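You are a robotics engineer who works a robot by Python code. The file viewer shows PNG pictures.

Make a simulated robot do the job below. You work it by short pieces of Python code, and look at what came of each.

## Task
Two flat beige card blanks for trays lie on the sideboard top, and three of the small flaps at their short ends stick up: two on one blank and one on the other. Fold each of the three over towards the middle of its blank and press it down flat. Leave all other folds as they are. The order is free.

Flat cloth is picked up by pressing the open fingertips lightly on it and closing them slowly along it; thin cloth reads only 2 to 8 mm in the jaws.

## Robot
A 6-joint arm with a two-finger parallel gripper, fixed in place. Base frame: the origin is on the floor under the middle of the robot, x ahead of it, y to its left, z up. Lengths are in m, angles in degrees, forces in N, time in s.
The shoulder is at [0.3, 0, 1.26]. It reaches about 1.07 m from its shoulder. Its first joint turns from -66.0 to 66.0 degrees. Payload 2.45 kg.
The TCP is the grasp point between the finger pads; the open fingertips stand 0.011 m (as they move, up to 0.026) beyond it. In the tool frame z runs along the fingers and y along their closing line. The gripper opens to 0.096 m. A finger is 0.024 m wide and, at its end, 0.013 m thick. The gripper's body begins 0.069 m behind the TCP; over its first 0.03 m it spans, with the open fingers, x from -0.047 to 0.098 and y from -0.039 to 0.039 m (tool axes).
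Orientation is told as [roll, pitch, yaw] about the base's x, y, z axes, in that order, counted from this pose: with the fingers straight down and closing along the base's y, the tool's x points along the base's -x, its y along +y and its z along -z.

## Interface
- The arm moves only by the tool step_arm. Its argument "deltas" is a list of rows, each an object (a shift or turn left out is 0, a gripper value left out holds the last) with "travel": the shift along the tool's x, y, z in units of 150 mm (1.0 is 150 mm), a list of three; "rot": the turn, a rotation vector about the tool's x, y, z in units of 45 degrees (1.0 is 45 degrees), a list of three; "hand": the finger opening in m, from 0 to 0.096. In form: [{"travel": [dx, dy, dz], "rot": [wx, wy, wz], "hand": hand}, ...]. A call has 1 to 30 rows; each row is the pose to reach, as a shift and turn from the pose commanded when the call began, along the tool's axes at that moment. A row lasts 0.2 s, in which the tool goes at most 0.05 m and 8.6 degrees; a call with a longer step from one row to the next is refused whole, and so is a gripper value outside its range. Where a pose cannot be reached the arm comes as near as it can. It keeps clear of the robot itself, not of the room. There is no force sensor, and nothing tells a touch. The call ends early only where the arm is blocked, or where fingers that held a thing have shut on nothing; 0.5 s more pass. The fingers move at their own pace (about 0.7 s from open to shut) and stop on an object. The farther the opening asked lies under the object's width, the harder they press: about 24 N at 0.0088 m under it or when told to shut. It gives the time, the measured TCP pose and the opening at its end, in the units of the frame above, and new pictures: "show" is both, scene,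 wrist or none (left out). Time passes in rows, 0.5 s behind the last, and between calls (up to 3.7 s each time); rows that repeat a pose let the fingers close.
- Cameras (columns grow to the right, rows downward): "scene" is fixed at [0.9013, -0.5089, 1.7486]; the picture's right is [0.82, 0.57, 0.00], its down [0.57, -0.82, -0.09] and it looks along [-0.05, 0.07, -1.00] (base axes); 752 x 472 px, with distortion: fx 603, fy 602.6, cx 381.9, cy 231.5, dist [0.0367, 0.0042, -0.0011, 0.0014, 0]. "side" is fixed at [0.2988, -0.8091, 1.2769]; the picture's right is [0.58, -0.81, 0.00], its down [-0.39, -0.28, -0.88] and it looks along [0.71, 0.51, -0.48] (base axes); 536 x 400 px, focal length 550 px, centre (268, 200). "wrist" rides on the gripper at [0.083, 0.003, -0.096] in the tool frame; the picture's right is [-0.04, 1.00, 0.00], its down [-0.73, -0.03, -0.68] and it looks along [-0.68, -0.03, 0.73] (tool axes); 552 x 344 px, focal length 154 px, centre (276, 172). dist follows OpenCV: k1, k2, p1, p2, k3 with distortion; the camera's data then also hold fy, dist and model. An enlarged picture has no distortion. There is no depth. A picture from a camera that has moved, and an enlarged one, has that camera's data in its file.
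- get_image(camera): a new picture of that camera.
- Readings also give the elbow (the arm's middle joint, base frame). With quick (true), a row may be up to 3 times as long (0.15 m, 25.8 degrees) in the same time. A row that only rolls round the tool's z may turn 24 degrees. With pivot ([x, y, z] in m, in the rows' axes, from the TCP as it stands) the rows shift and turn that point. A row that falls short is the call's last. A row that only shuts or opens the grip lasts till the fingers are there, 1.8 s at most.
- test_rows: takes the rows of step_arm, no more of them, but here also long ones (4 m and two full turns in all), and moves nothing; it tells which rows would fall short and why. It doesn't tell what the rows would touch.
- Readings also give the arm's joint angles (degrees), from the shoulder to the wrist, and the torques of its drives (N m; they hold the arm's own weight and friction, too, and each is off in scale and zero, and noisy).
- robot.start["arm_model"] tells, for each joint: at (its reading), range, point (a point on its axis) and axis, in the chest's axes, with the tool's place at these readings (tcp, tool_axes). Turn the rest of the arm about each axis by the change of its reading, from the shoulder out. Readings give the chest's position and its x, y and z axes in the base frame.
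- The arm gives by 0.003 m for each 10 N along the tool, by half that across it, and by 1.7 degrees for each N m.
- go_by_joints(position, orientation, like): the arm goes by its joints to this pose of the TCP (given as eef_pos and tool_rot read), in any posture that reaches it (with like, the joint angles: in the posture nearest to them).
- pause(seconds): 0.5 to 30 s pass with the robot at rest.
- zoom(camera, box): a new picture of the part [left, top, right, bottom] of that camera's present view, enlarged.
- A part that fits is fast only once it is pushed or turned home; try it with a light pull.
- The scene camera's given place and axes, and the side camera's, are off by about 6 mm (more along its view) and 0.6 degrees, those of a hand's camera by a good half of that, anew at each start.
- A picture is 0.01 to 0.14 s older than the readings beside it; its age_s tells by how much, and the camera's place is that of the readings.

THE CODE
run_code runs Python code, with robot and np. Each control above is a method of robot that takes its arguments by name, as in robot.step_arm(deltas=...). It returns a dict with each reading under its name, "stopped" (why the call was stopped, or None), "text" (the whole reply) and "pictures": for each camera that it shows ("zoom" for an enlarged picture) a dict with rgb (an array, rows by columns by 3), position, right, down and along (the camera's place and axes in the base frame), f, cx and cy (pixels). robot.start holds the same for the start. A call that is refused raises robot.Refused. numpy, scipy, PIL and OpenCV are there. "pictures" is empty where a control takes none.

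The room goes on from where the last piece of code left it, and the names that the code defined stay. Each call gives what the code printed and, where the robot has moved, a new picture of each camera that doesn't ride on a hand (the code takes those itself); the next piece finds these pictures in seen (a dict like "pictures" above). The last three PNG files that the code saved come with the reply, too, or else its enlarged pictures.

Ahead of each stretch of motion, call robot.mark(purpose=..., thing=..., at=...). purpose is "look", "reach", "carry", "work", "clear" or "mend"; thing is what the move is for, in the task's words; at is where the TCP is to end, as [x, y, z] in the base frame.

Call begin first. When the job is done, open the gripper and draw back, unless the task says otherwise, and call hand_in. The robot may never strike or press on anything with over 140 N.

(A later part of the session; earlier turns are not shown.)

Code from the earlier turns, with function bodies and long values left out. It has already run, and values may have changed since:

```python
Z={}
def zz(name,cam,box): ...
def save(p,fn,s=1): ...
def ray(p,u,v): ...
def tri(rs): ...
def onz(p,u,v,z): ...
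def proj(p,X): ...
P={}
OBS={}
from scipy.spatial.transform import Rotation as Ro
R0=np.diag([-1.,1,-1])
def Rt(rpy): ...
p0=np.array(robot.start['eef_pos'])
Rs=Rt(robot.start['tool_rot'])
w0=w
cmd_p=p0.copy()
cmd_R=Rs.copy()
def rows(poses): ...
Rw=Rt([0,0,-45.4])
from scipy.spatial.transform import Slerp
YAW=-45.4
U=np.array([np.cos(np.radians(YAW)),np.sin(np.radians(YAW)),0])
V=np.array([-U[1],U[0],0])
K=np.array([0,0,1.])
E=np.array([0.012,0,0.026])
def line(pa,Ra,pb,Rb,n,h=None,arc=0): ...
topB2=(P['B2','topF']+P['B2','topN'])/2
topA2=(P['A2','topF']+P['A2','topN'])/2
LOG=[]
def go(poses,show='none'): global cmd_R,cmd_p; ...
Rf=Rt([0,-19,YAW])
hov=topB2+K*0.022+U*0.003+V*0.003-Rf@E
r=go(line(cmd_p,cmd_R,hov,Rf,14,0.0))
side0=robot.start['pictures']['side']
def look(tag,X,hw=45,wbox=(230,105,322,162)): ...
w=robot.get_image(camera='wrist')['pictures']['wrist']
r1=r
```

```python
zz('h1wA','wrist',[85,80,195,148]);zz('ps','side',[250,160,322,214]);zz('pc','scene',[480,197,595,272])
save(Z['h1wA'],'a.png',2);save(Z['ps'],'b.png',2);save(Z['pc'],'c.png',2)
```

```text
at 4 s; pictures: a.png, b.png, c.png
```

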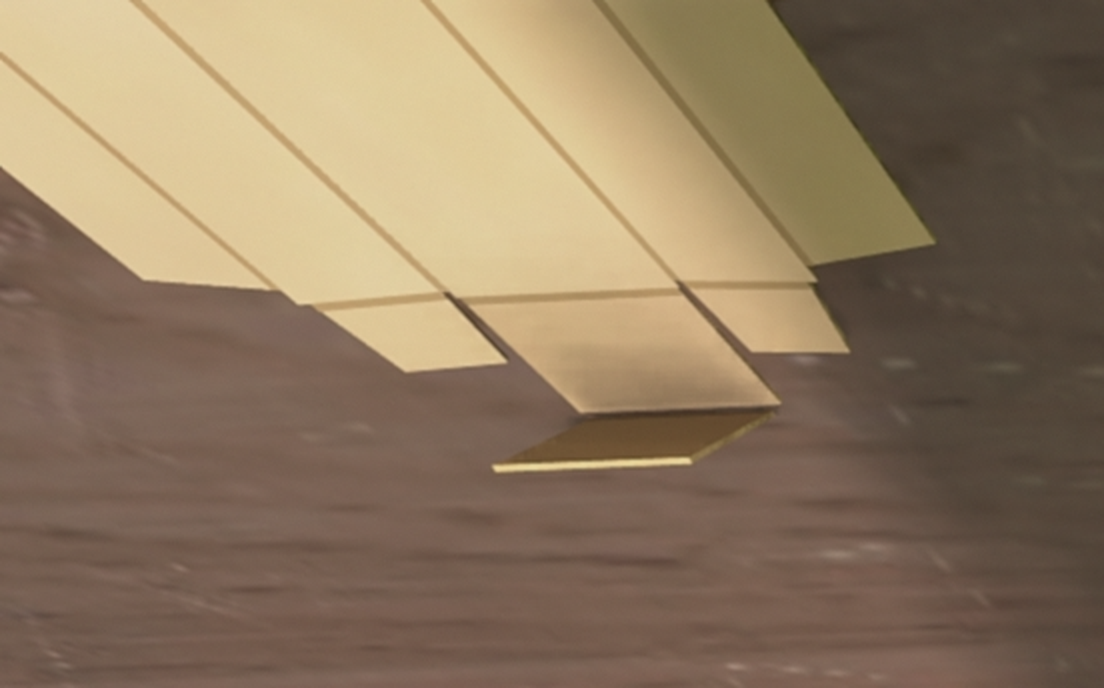

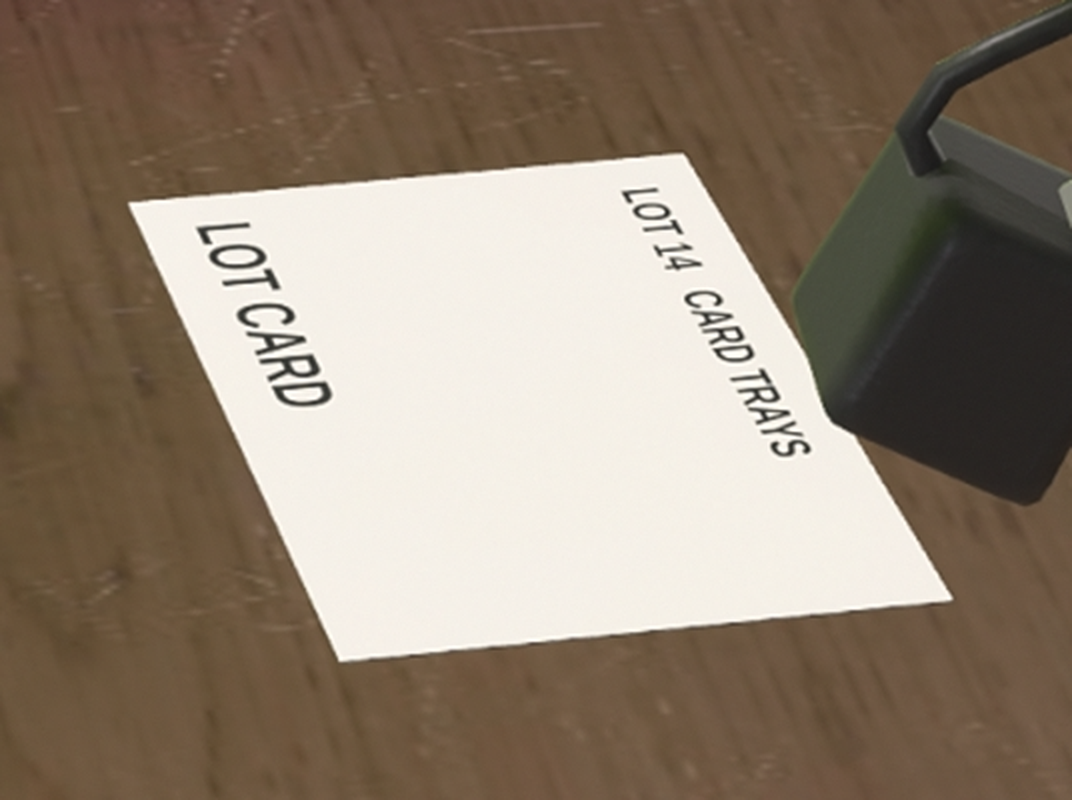

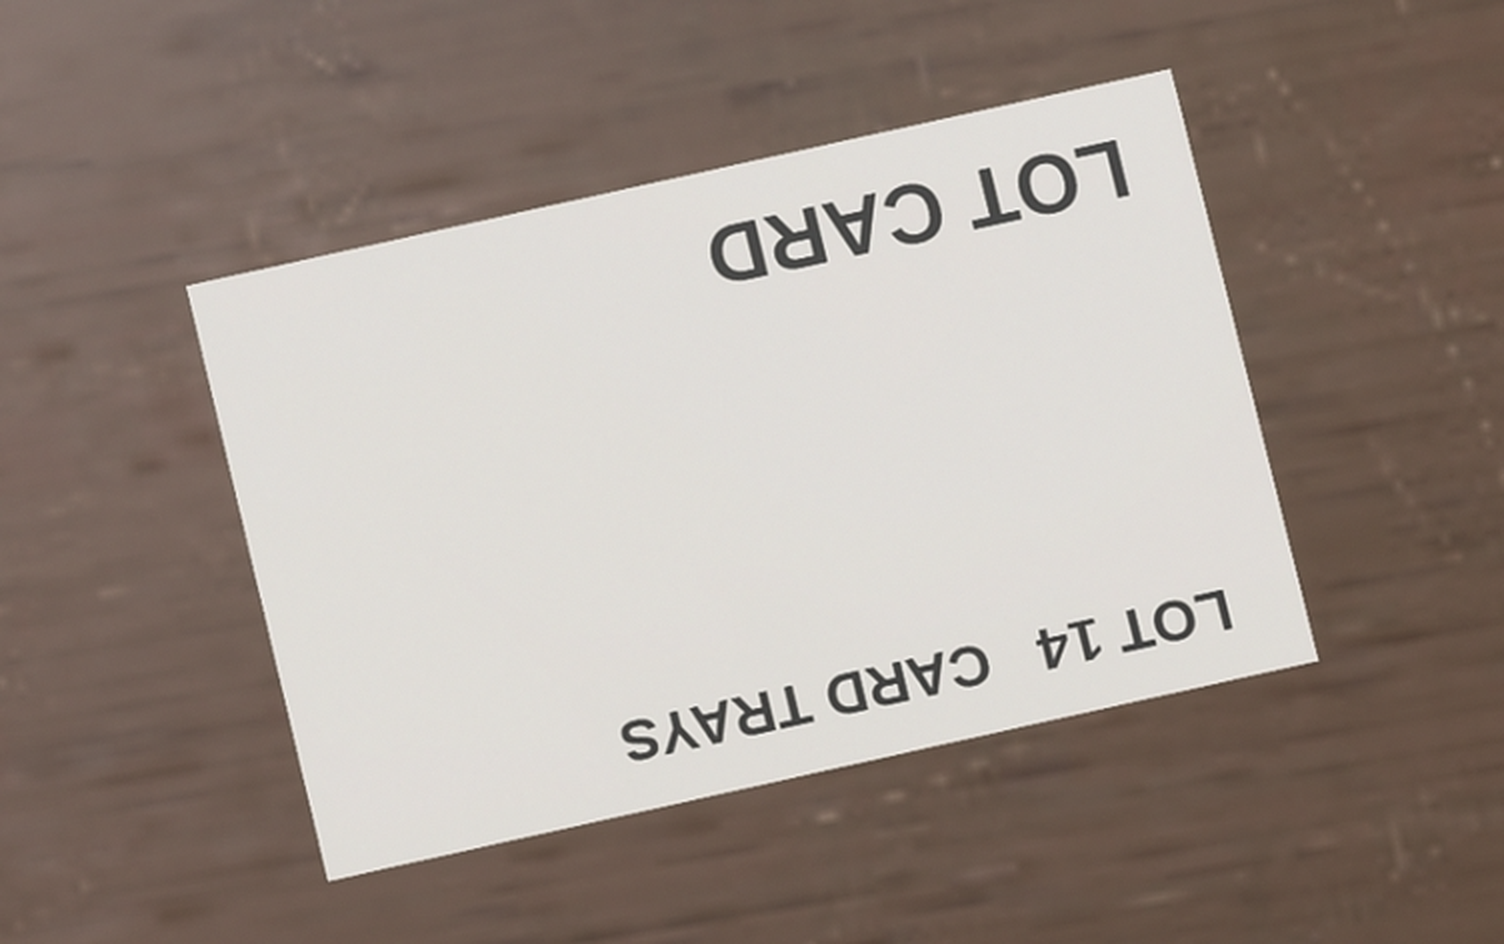

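```python
from scipy.optimize import least_squares
obs=[] # (cam,pic,uv,name,sigma px)
for (k,n),(s,c) in OBS.items():
    obs.append(('side',Z['s'+k],s,(k,n),1.2));obs.append(('scene',Z['c'+k],c,(k,n),1.5))
def add(cam,pic,d,sc=2,sig=1.0):
    for n,uv in d.items(): obs.append((cam,pic,(uv[0]/sc,uv[1]/sc),n,sig))
add('wrist',Z['h1w'],{('B2','tabNo'):(454,284),('B2','tabNi'):(537,281),('B2','tabFi'):(747,271),('B2','tabFo'):(833,267),('B2','topN'):(562,343),('B2','topF'):(733,337),'b1':(954,132),'b2':(856,541),'tipc':(588,526)})
add('side',Z['h1s'],{'b1':(292,451),'b2':(826,399)});add('side',Z['h1s'],{'tipc':(534,314)},sig=3)
add('scene',Z['cB2'],{'b1':(1338-752,582-472)},sc=1,sig=2)
add('wrist',Z['h1wA'],{('A2','tabNo'):(406,372),('A2','tabNi'):(507,362),('A2','tabFi'):(752,352),('A2','tabFo'):(848,351),('A2','topN'):(493,468),('A2','topF'):(691,461),('A2','outF'):(935,242)})
add('side',Z['ps'],{'p1':(129,203),'p2':(685,153),'p3':(953,600),'p4':(339,661)})
add('scene',Z['pc'],{'p1':(1171,69),'p2':(1318,660),'p3':(328,881),'p4':(186,286)})
add('wrist',w0,{'p1':(365,326),'p2':(337,379),'p3':(143,303),'p4':(135,219)},sig=0.8)
add('side',Z['gs'],{'fL1':(334,642),'fL2':(411,613),'fR1':(660,742)},sig=2.5)
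add('wrist',w0,{'fL1':(683,296),'fR1':(443,304)},sig=1.5)
add('scene',Z['gc'],{'fRo1':(302,714),'fRo2':(445,810)},sig=5)
pm1=np.array(r1['eef_pos']);Rm1=Rt(r1['tool_rot'])
def fing(n,g):
    zc,zo,hw,op=g
    if n=='tipc': return pm1+Rm1@np.array([hw,0,zc])
    t={'fL1':(hw,op,zo),'fL2':(-hw,op,zo),'fR1':(hw,-op,zo),'fRo1':(hw,-op-.0125,zo-.003),'fRo2':(-hw,-op-.0125,zo-.003)}[n]
    return p0+Rs@np.array(t)
FN={'tipc','fL1','fL2','fR1','fRo1','fRo2'}
def corr(pic,c):
    A=np.array([pic['right'],pic['down'],pic['along']]).T
    A2=A@Ro.from_rotvec(c[3:]).as_matrix()
    q=dict(pic);q['position']=pic['position']+A@c[:3];q['right'],q['down'],q['along']=A2.T
    return q
ci={'side':0,'scene':1,'wrist':2}
def solve():
    global CAM,Q,G,ZT
    names=sorted({o[3] for o in obs if o[3] not in FN},key=str)
    X0=np.array([tri([ray(o[1],*o[2]) for o in obs if o[3]==n])[0] for n in names])
    def res(x):
        cam=x[:18].reshape(3,6);g=x[18:22];zt=x[22];X=dict(zip(names,x[23:].reshape(-1,3)));o=[]
        for c,pic,uv,n,s in obs:
            p=fing(n,g) if n in FN else X[n]
            o+=list((proj(corr(pic,cam[ci[c]]),p)-uv)/s)
        for i,k in enumerate((1,1,.6)):
            o+=list(cam[i,:3]/(np.array([.004,.004,.007])*k))+list(cam[i,3:]/(np.radians(.45)*k))
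        o+=list((g-[.026,.011,.012,.048])/[.002,.001,.0007,.001])
        for n in names:
            if isinstance(n,str): o.append((X[n][2]-zt-(.0003 if n[0]=='p' else 0))/.0003)
            elif n[1].startswith('tab') or n[1]=='outF': o.append((X[n][2]-zt-.001)/.0005)
        return np.array(o)
    x0=np.r_[np.zeros(18),.026,.011,.012,.048,.805,X0.ravel()]
    s=least_squares(res,x0,x_scale=0.001,loss='soft_l1',f_scale=2)
    x=s.x;CAM=x[:18].reshape(3,6);G=x[18:22];ZT=x[22];Q=dict(zip(names,x[23:].reshape(-1,3)))
    sd=np.sqrt(np.diag(np.linalg.inv(s.jac.T@s.jac)))
    print('cost',s.cost,'zt',ZT,sd[22],'g',G);print(CAM[:,:3],np.degrees(CAM[:,3:]))
    rr=res(x)
    for i,o in enumerate(obs):
        if np.abs(rr[2*i:2*i+2]).max()>1.5: print(o[0],o[3],rr[2*i:2*i+2])
solve()
def uvz(p): return np.array([p@U,p@V,p[2]])
for n in Q:
    if not isinstance(n,str): print(n,Q[n],uvz(Q[n]))
print('tip',uvz(fing('tipc',G)))
```

```text
cost 17.427968245145195 zt 0.7991989291086642 0.001078394910098105 g [0.0239 0.0106 0.0119 0.0486]
[[ 0.0015  0.0016  0.0006]
 [ 0.0027  0.0016  0.0034]
 [-0.0034 -0.0021  0.0027]] [[-0.0338 -0.0024 -0.4671]
 [-0.0977  0.4338 -0.6072]
 [-0.1266  0.0987 -0.2484]]
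wrist p1 [-0.0846  1.6231]
('A1', 'botF') [ 0.7479 -0.5497  0.8006] [0.9166 0.1466 0.8006]
('A1', 'botN') [ 0.7332 -0.5647  0.8006] [0.9169 0.1255 0.8006]
('A1', 'outF') [ 0.784  -0.5422  0.8002] [0.9366 0.1775 0.8002]
('A1', 'tabFo') [ 0.7639 -0.5454  0.8007] [0.9247 0.1609 0.8007]
('A1', 'topF') [ 0.7526 -0.5541  0.8139] [0.923  0.1468 0.8139]
('A1', 'topN') [ 0.7377 -0.569   0.8139] [0.9231 0.1258 0.8139]
('A2', 'botN') [ 0.8517 -0.6829  0.8005] [1.0843 0.127  0.8005]
('A2', 'outF') [ 0.874  -0.6321  0.8   ] [1.0638 0.1785 0.8   ]
('A2', 'tabFi') [ 0.8631 -0.66    0.8001] [1.076  0.1512 0.8001]
('A2', 'tabFo') [ 0.8709 -0.6523  0.8007] [1.076  0.162  0.8007]
('A2', 'tabNi') [ 0.844  -0.6793  0.8002] [1.0763 0.124  0.8002]
('A2', 'tabNo') [ 0.8363 -0.687   0.8007] [1.0764 0.113  0.8007]
('A2', 'topF') [ 0.8624 -0.6636  0.8139] [1.078  0.1481 0.8139]
('A2', 'topN') [ 0.8474 -0.6783  0.8139] [1.078  0.1271 0.8139]
('B1', 'botF') [ 0.8546 -0.4437  0.802 ] [0.916  0.2969 0.802 ]
('B1', 'botN') [ 0.8398 -0.4586  0.8018] [0.9162 0.2759 0.8018]
('B1', 'tabFo') [ 0.8697 -0.4388  0.8   ] [0.9232 0.3111 0.8   ]
('B1', 'tabNi') [ 0.8428 -0.466   0.8001] [0.9235 0.2729 0.8001]
('B1', 'tabNo') [ 0.8351 -0.4736  0.8   ] [0.9236 0.2621 0.8   ]
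('B1', 'topF') [ 0.8647 -0.4543  0.802 ] [0.9306 0.2968 0.802 ]
('B1', 'topN') [ 0.85   -0.4689  0.8021] [0.9307 0.276  0.8021]
('B2', 'botN') [ 0.9577 -0.5762  0.802 ] [1.0828 0.2774 0.802 ]
('B2', 'tabFi') [ 0.9692 -0.5533  0.8   ] [1.0745 0.3016 0.8   ]
('B2', 'tabFo') [ 0.977  -0.5457  0.8   ] [1.0745 0.3125 0.8   ]
('B2', 'tabNi') [ 0.95   -0.5726  0.8001] [1.0748 0.2744 0.8001]
('B2', 'tabNo') [ 0.9423 -0.5803  0.7999] [1.0749 0.2635 0.7999]
('B2', 'topF') [ 0.9659 -0.5546  0.8133] [1.0732 0.2983 0.8133]
('B2', 'topN') [ 0.9511 -0.5693  0.8133] [1.0731 0.2775 0.8133]
tip [1.0684 0.28   0.8463]
at 4 s; pictures: none, as the robot has not moved
```

```python
E=np.array([0.012,0,0.024])
def xyz(u,v,z): return U*u+V*v+K*z
bias=np.array([-0.0012,0.0005,0.0006])
def tcp(u,v,z,R,e=None): return xyz(u,v,z)-R@(E if e is None else e)-bias
hu,hv,hz=1.0828,0.288,0.8015
rho=0.0095
pts=[(1.0715,0.2835,0.838),(1.075,0.2868,0.827),(1.0768,0.288,0.817)]
for a in (60,48,36,24,12):
    pts.append((hu-rho*np.cos(np.radians(a))-(0.001 if a==60 else 0),hv,hz+rho*np.sin(np.radians(a))+0.001))
path=[(tcp(*p,Rf),Rf,0.0) for p in pts]
print(np.array(pts),robot.test_rows(deltas=rows(path))['text'])
robot.mark(purpose='work',thing='raised flap of the narrow card blank',at=path[-1][0].tolist())
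r=go(path);r2=r
look('f1',xyz(hu-0.005,hv,0.812),wbox=(231,105,331,167))
```

```text
[[1.0715 0.2835 0.838 ]
 [1.075  0.2868 0.827 ]
 [1.0768 0.288  0.817 ]
 [1.0771 0.288  0.8107]
 [1.0764 0.288  0.8096]
 [1.0751 0.288  0.8081]
 [1.0741 0.288  0.8064]
 [1.0735 0.288  0.8045]] every row is in reach
stopped None cmd [ 0.9625 -0.5652  0.8305] meas-cmd [-0.0008  0.0001  0.0009] rot [0.0, -19.0, -45.5] w 0.0
 q [40.2, 58.0, 0.0, 35.8, -1.7, -74.7, 5.5]  tau [1.0, 29.44, -3.15, 11.03, -0.02, 1.55, -0.03]
at 6 s; pictures: scene, side, a.png, b.png
```

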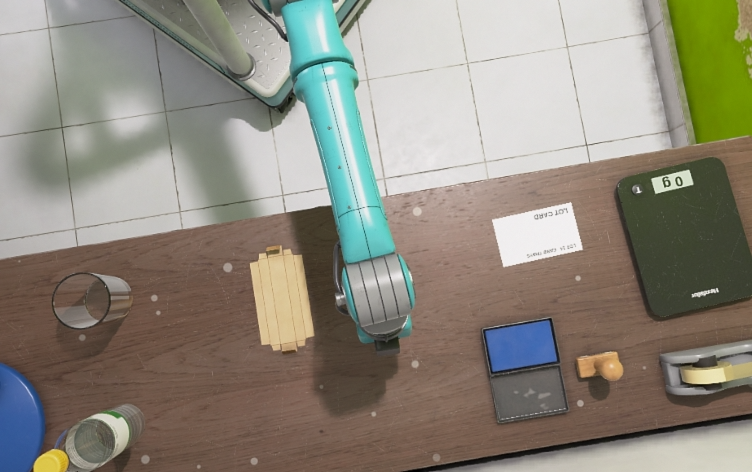

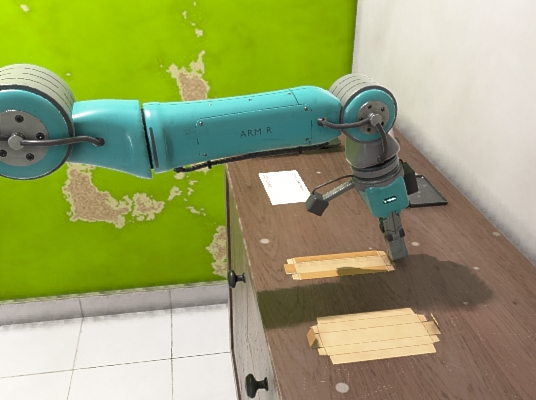

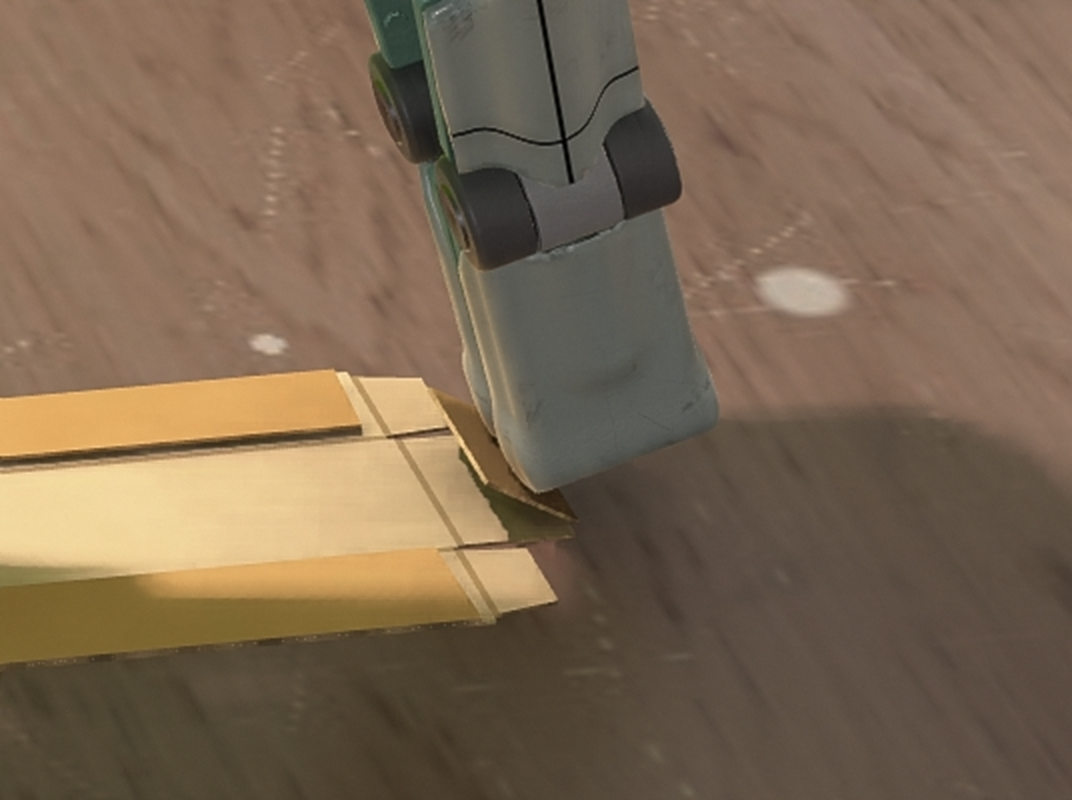

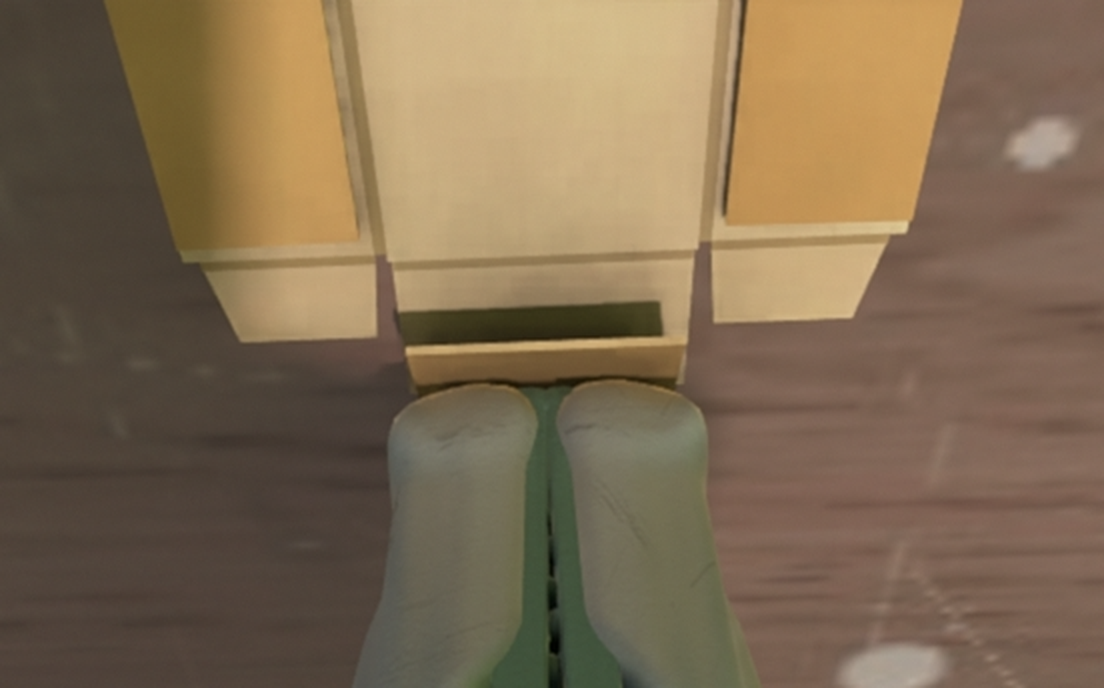

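```python
pts=[(1.073,hv,0.8015),(1.073,hv,0.7985),(1.0733,hv,0.7955),(1.0737,hv,0.793),(1.0737,hv,0.793)]
path=[(tcp(*p,Rf),Rf,0.0) for p in pts]
print(robot.test_rows(deltas=rows(path))['text'])
robot.mark(purpose='work',thing='raised flap of the narrow card blank',at=path[-1][0].tolist())
r=go(path);r3=r
print(uvz(np.array(r['eef_pos'])+Rt(r['tool_rot'])@E))
look('f2',xyz(hu-0.005,hv,0.812),wbox=(231,105,331,167))
```

```text
every row is in reach
stopped None cmd [ 0.9626 -0.5653  0.819 ] meas-cmd [-0.0013 -0.0009  0.0098] rot [-0.1, -19.0, -45.5] w 0.0
 q [40.2, 58.4, 0.0, 34.3, -1.7, -73.8, 5.5]  tau [-0.28, 20.5, -4.26, 6.98, 0.18, 1.75, 0.02]
[1.0746 0.2869 0.8022]
at 7 s; pictures: scene, side, a.png, b.png
```

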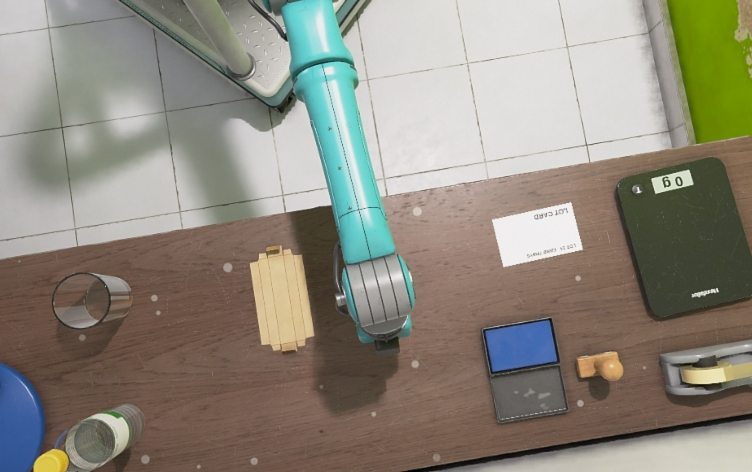

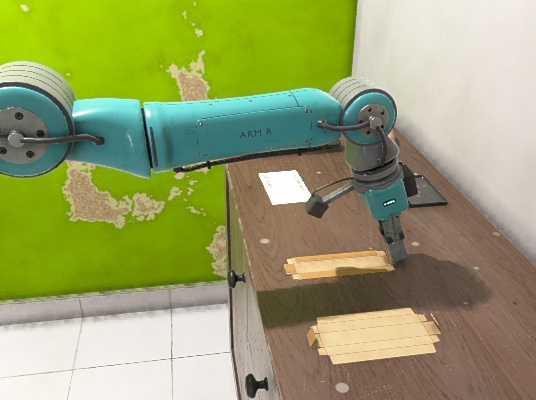

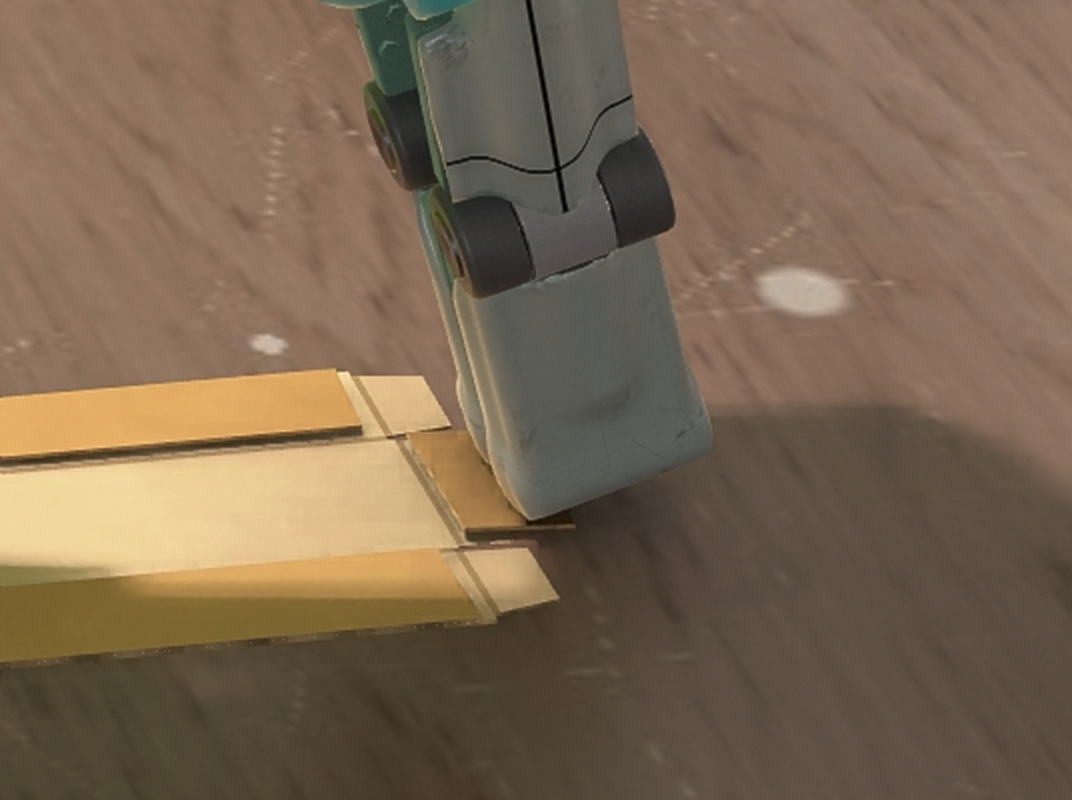

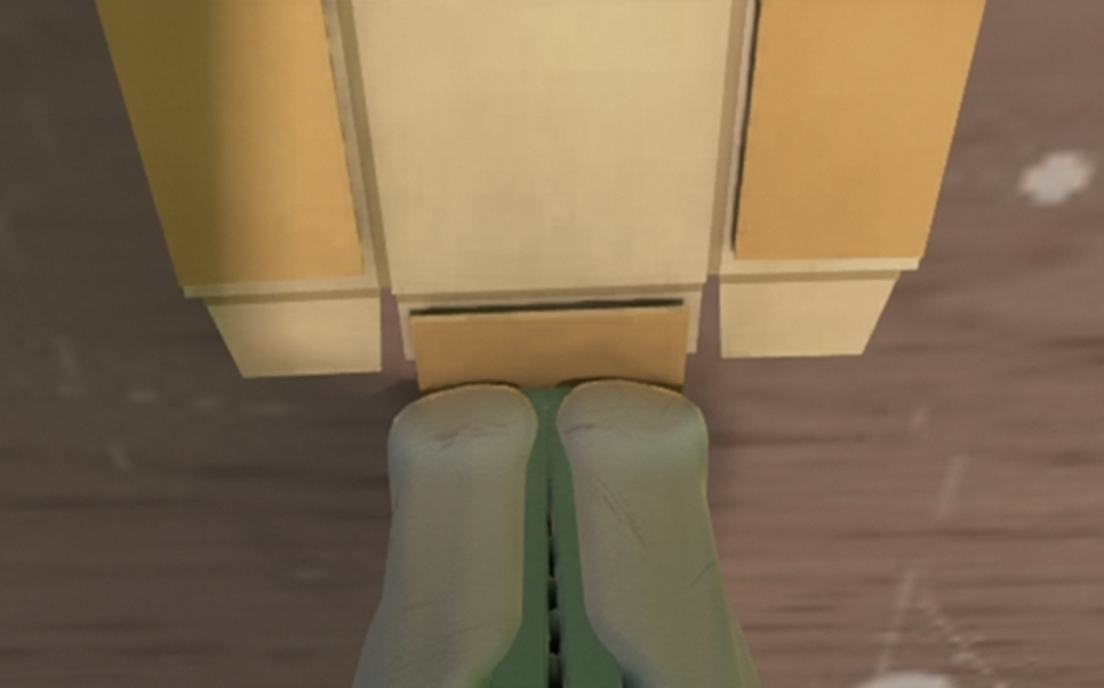

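```python
pts=[(1.0737,hv,0.802),(1.074,hv,0.814),(1.075,hv-0.006,0.829)]
path=[(tcp(*p,Rf),Rf,0.0) for p in pts]
robot.mark(purpose='clear',thing='pressed flap of the narrow card blank',at=path[-1][0].tolist())
r=go(path);r4=r
print(uvz(np.array(r['eef_pos'])+Rt(r['tool_rot'])@E))
look('f3',xyz(hu-0.005,hv,0.812),wbox=(231,90,331,152))
```

```text
stopped None cmd [ 0.9593 -0.5704  0.855 ] meas-cmd [-0.0023 -0.002   0.0024] rot [0.0, -19.0, -45.5] w 0.0
 q [40.7, 58.2, 0.0, 39.0, -1.5, -78.1, 4.9]  tau [1.25, 30.23, -3.45, 10.87, 0.05, 1.48, -0.06]
[1.076  0.2795 0.8308]
at 9 s; pictures: scene, side, a.png, b.png
```

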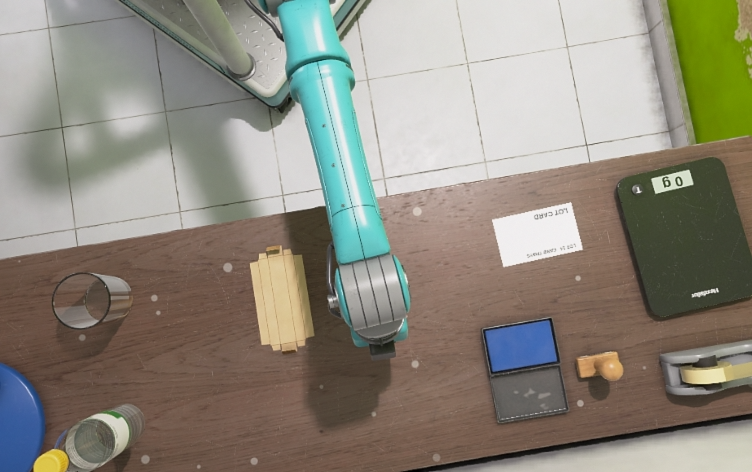

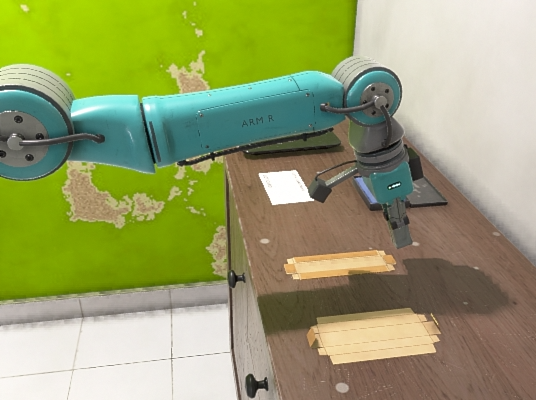

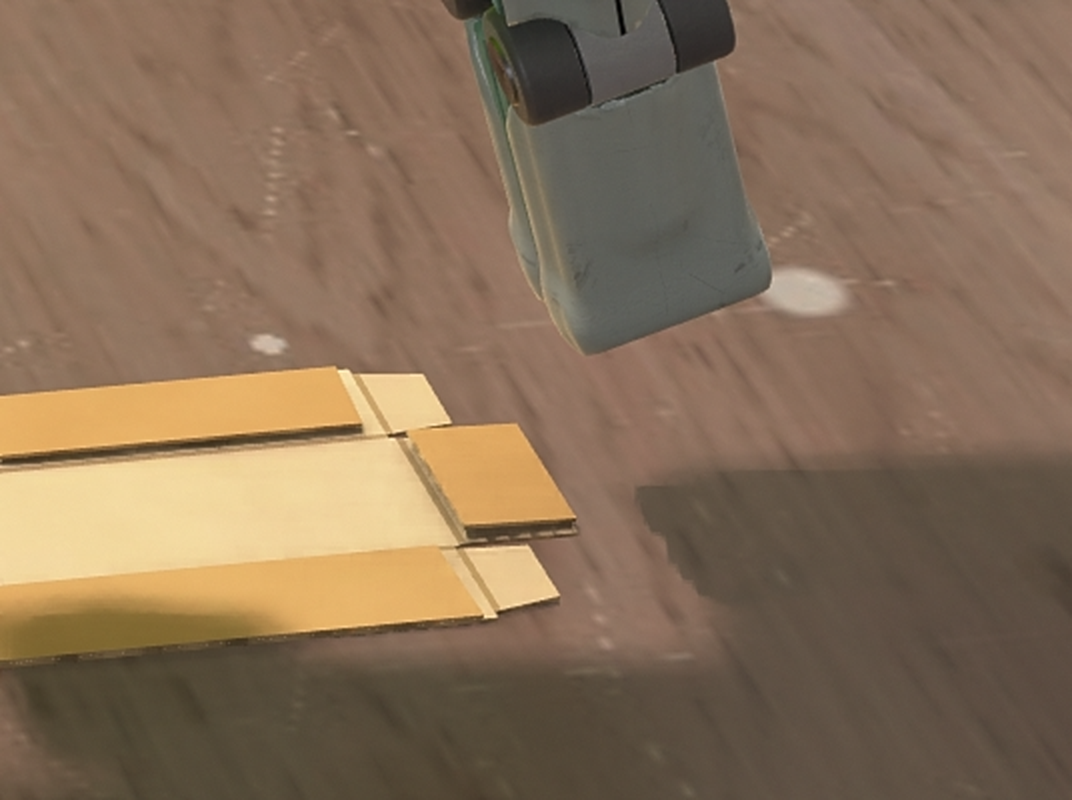

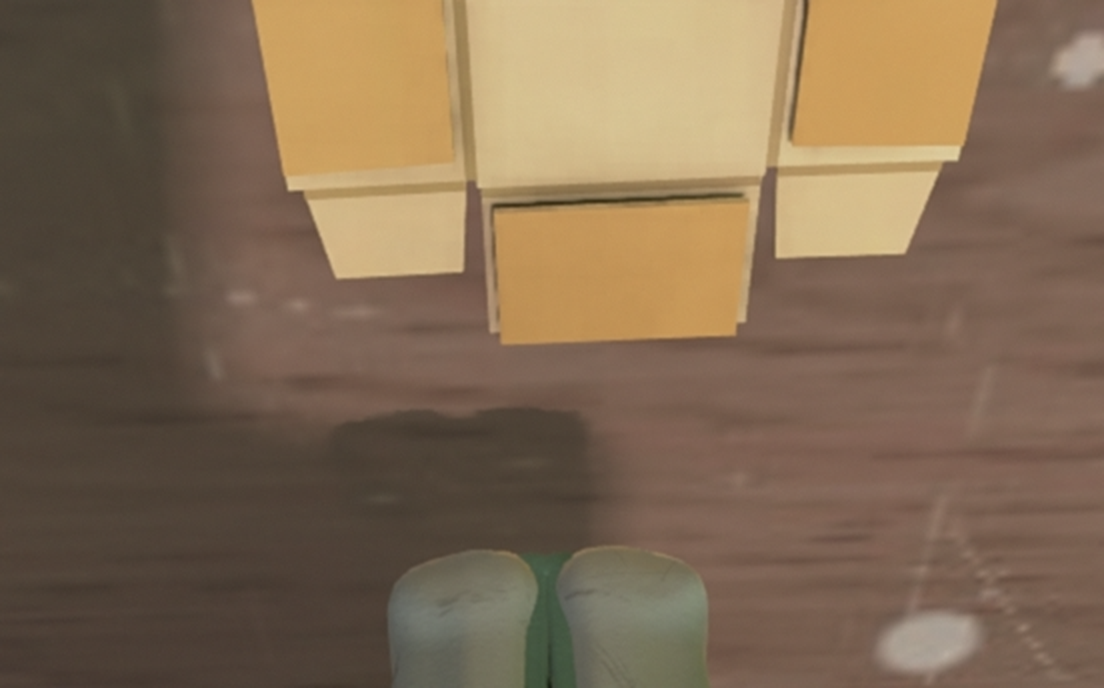

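```python
bias=np.array([-0.0018,-0.001,0.0016])
hu,hv,hz=1.084,0.1376,0.8008
pts=[(1.076,0.266,0.838),(1.0775,0.240,0.842),(1.079,0.210,0.843),(1.080,0.180,0.841),(1.081,0.156,0.836),(1.0815,0.142,0.828),(1.0815,hv,0.819)]
path=[(tcp(*p,Rf),Rf,0.0) for p in pts]
print(robot.test_rows(deltas=rows(path+[(tcp(1.081,hv,0.808,Rf),Rf,0.0),(tcp(1.076,hv,0.791,Rf),Rf,0.0)]))['text'])
robot.mark(purpose='reach',thing='far raised flap of the wide card blank',at=path[-1][0].tolist())
r=go(path);r5=r
print(uvz(np.array(r['eef_pos'])+Rt(r['tool_rot'])@E))
def look2(tag,X,hw=50,wbox=(231,100,331,162)):
    u,v=proj(corr(side0,CAM[0]),X);u=int(u);v=int(v)
    zz(tag+'s','side',[u-hw,v-int(hw*.75),u+hw,v+int(hw*.75)])
    zz(tag+'w','wrist',list(wbox))
    save(Z[tag+'s'],'a.png',2);save(Z[tag+'w'],'b.png',2)
look2('g1',xyz(hu-0.005,hv,0.812))
tp=np.array(r['eef_pos'])+Rt(r['tool_rot'])@E
print('pred tip side',2*proj(corr(Z['g1s'],CAM[0]),tp),'wrist',2*proj(corr(Z['g1w'],CAM[2]),tp))
for n in ('topN','topF','tabNi','tabFi'): print(n,2*proj(corr(Z['g1s'],CAM[0]),Q['A2',n]),2*proj(corr(Z['g1w'],CAM[2]),Q['A2',n]))
```

```text
every row is in reach
stopped None cmd [ 0.8616 -0.675   0.844 ] meas-cmd [-0.0017 -0.0003  0.0003] rot [0.0, -19.0, -45.5] w 0.0
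 q [50.9, 60.4, 0.0, 32.6, 2.0, -74.0, -5.7]  tau [-0.87, 30.35, -2.78, 10.18, 0.0, 1.54, -0.04]
[1.0811 0.1381 0.8177]
pred tip side [558.9698 361.7609] wrist [560.5604 422.7096]
topN [568.3751 452.5267] [417.7368 363.2503]
topF [494.2502 333.3912] [687.5345 354.3079]
tabNi [547.3862 562.6358] [380.0211 220.9275]
tabFi [450.4637 407.774 ] [716.4689 204.6858]
at 10 s; pictures: scene, side, a.png, b.png
```

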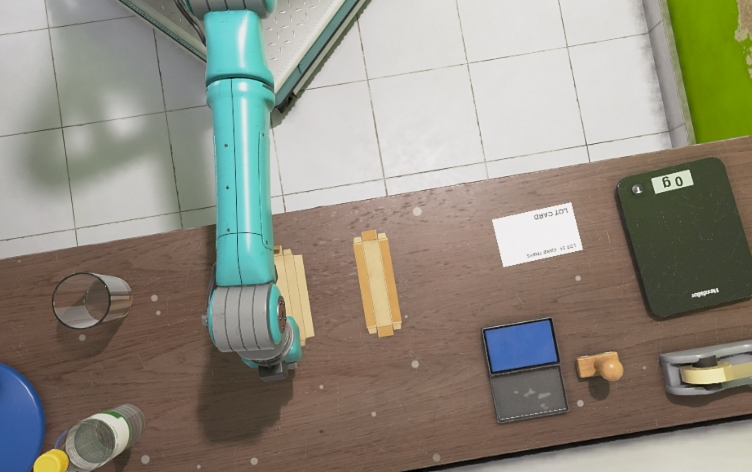

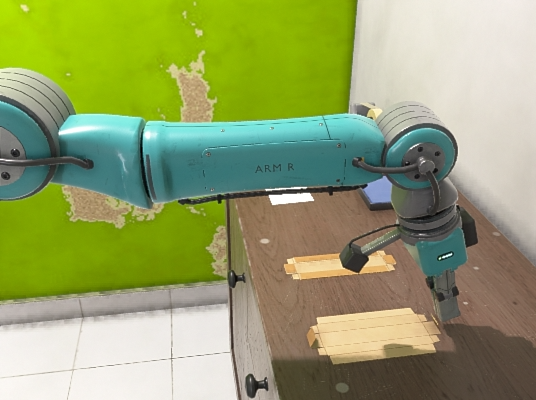

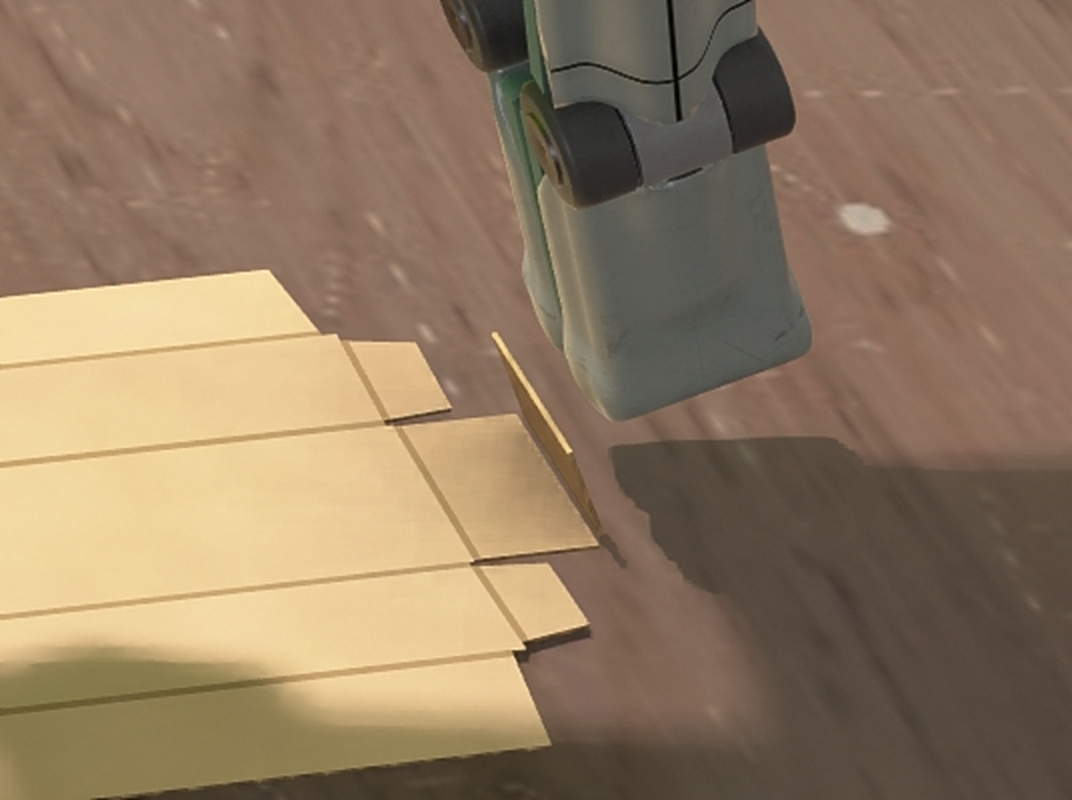

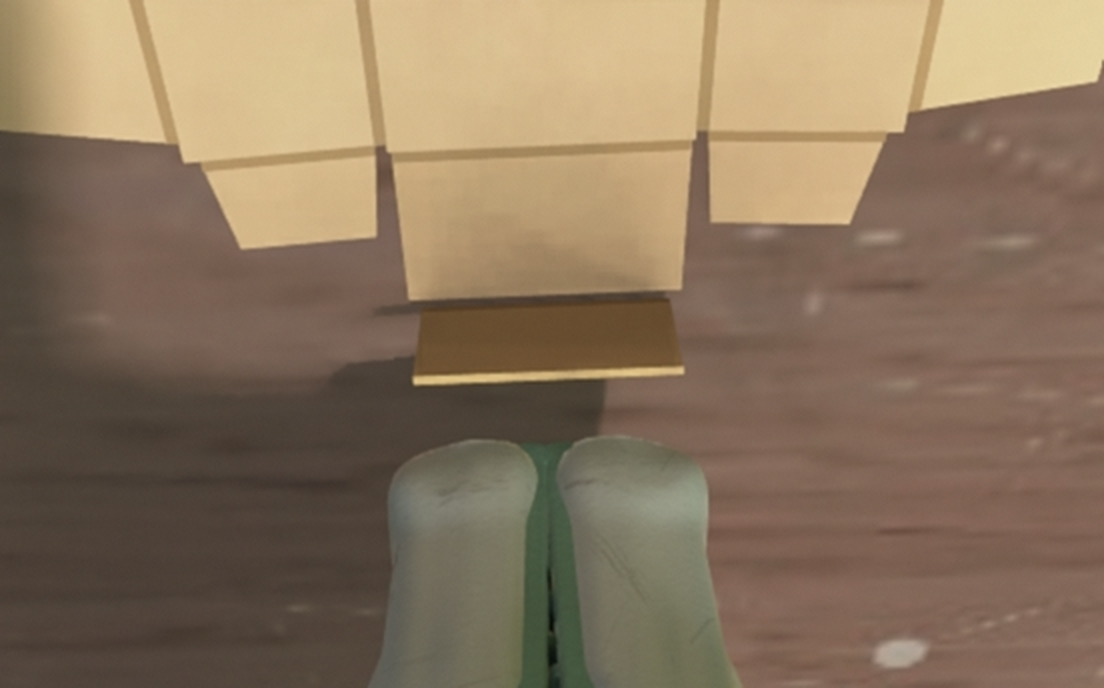

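```python
pts=[(hu-.0035,hv,0.8135),(hu-.0047,hv,0.8105),(hu-.0064,hv,0.8088),(hu-.008,hv,0.8068),(hu-.0092,hv,0.8043),(hu-.0098,hv,0.8015),(hu-.0098,hv,0.7985),(hu-.0095,hv,0.7955),(hu-.0091,hv,0.793),(hu-.0091,hv,0.793)]
path=[(tcp(*p,Rf),Rf,0.0) for p in pts]
print(robot.test_rows(deltas=rows(path))['text'])
robot.mark(purpose='work',thing='far raised flap of the wide card blank',at=path[-1][0].tolist())
r=go(path);r6=r
print(uvz(np.array(r['eef_pos'])+Rt(r['tool_rot'])@E))
look2('g2',xyz(hu-0.005,hv,0.812))
```

```text
every row is in reach
stopped None cmd [ 0.857  -0.6703  0.818 ] meas-cmd [-0.0033 -0.0002  0.0101] rot [0.0, -19.0, -45.5] w 0.0
 q [51.0, 58.6, 0.0, 33.7, 2.0, -73.4, -5.8]  tau [1.4, 22.56, -4.08, 6.08, -0.09, 2.02, 0.09]
[1.0733 0.1371 0.8015]
at 13 s; pictures: scene, side, a.png, b.png
```

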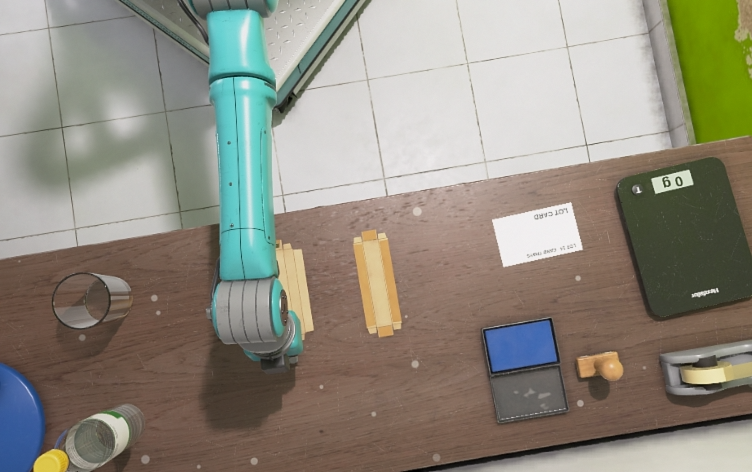

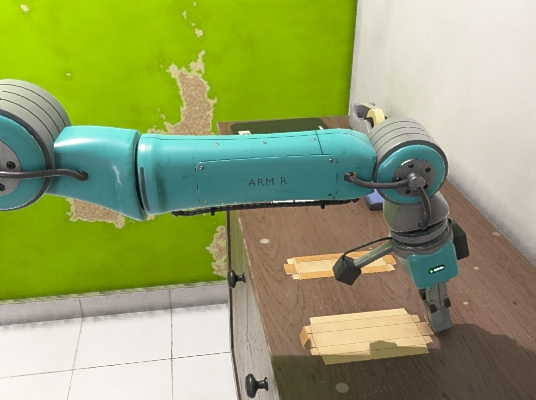

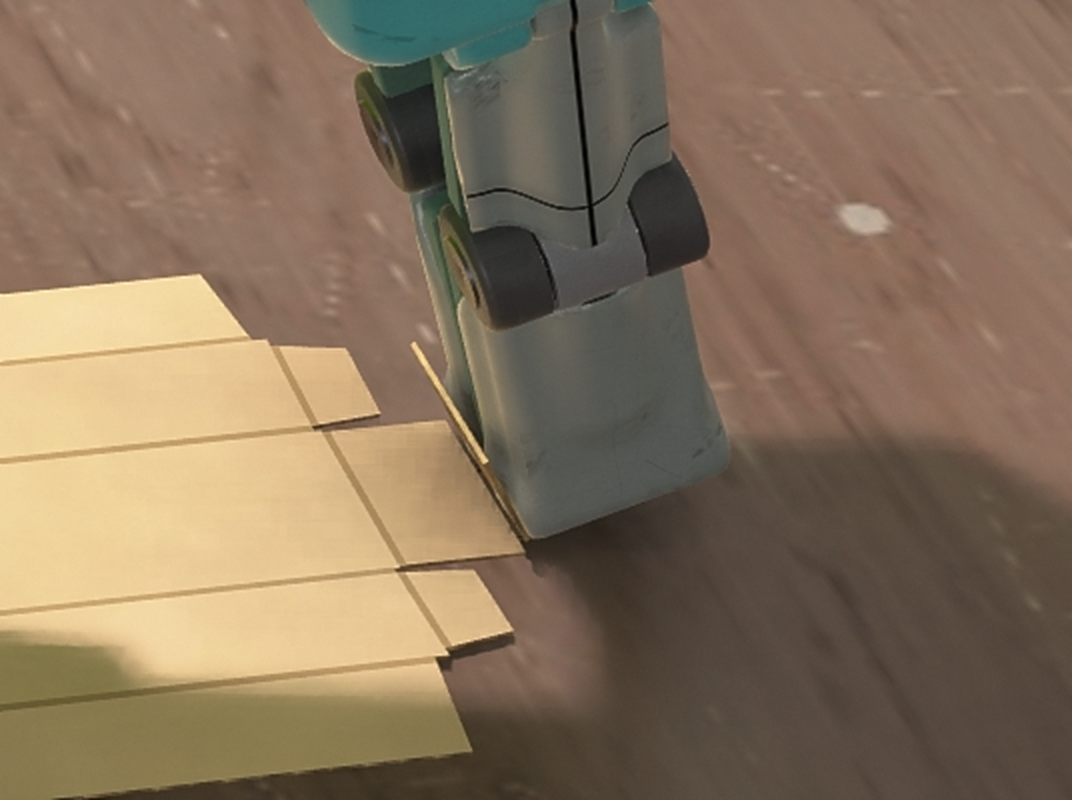

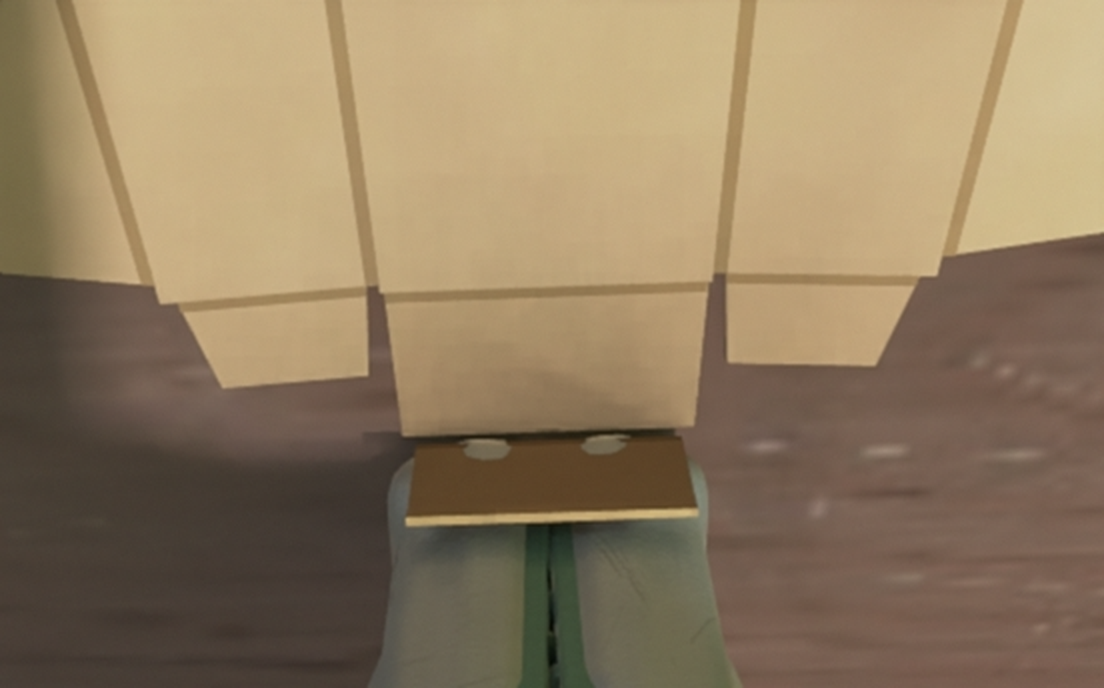

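```python
ps=corr(Z['g2s'],CAM[0]);pw=corr(Z['g2w'],CAM[2])
for n,uv in dict(tabNi=(473,569),tabFi=(380,414),tabNo=(514,632),outF=(201,275)).items():
    print(n,uvz(onz(ps,uv[0]/2,uv[1]/2,Q['A2',n][2])-Q['A2',n]))
def onv(p,u,v,vv):
    o,d=ray(p,u,v);return o+d*(vv-o@V)/(d@V)
tN=uvz(onv(ps,486/2,461/2,0.1271));tF=uvz(onv(ps,415/2,343/2,0.1481));print(tN,tF)
tu=(tN[0]+tF[0])/2
Cp=np.array([0.0075,0,0.0255]);Rg=Rt([0,-15,YAW])
path=[(tcp(1.0752,hv,0.802,Rf),Rf,0.0),(tcp(1.076,hv,0.812,Rt([0,-18,YAW])),Rt([0,-18,YAW]),0.0),
      (tcp(tu+0.009,hv,0.8215,Rt([0,-16.5,YAW]),Cp),Rt([0,-16.5,YAW]),0.0),(tcp(tu+0.003,hv,0.822,Rg,Cp),Rg,0.0),(tcp(tu,hv,0.8185,Rg,Cp),Rg,0.0)]
t=robot.test_rows(deltas=rows(path+[(tcp(tu,hv,0.813,Rg,Cp),Rg,0.0),(tcp(tu-.007,hv,0.791,Rg,Cp),Rg,0.0)]))['text'];print(t)
assert 'every row' in t and abs(tu-1.068)<0.003
robot.mark(purpose='mend',thing='far raised flap of the wide card blank',at=path[-1][0].tolist())
r=go(path);r7=r
print(uvz(np.array(r['eef_pos'])+Rt(r['tool_rot'])@Cp))
look2('g3',xyz(hu-0.005,hv,0.812))
```

```text
tabNi [-0.009   0.0002  0.    ]
tabFi [-0.0088  0.0001  0.    ]
tabNo [-0.0089  0.0001  0.    ]
outF [-0.0085  0.0002  0.    ]
[1.068  0.1271 0.8139] [1.0682 0.1481 0.8136]
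every row is in reach
stopped None cmd [ 0.8502 -0.6634  0.8435] meas-cmd [-0.0011 -0.0006  0.0014] rot [0.1, -15.3, -45.5] w 0.0
 q [50.9, 59.5, 0.0, 35.4, 1.6, -79.6, -5.5]  tau [1.39, 29.43, -3.22, 11.28, -0.15, 1.25, 0.17]
[1.0685 0.1384 0.8183]
at 14 s; pictures: scene, side, a.png, b.png
```

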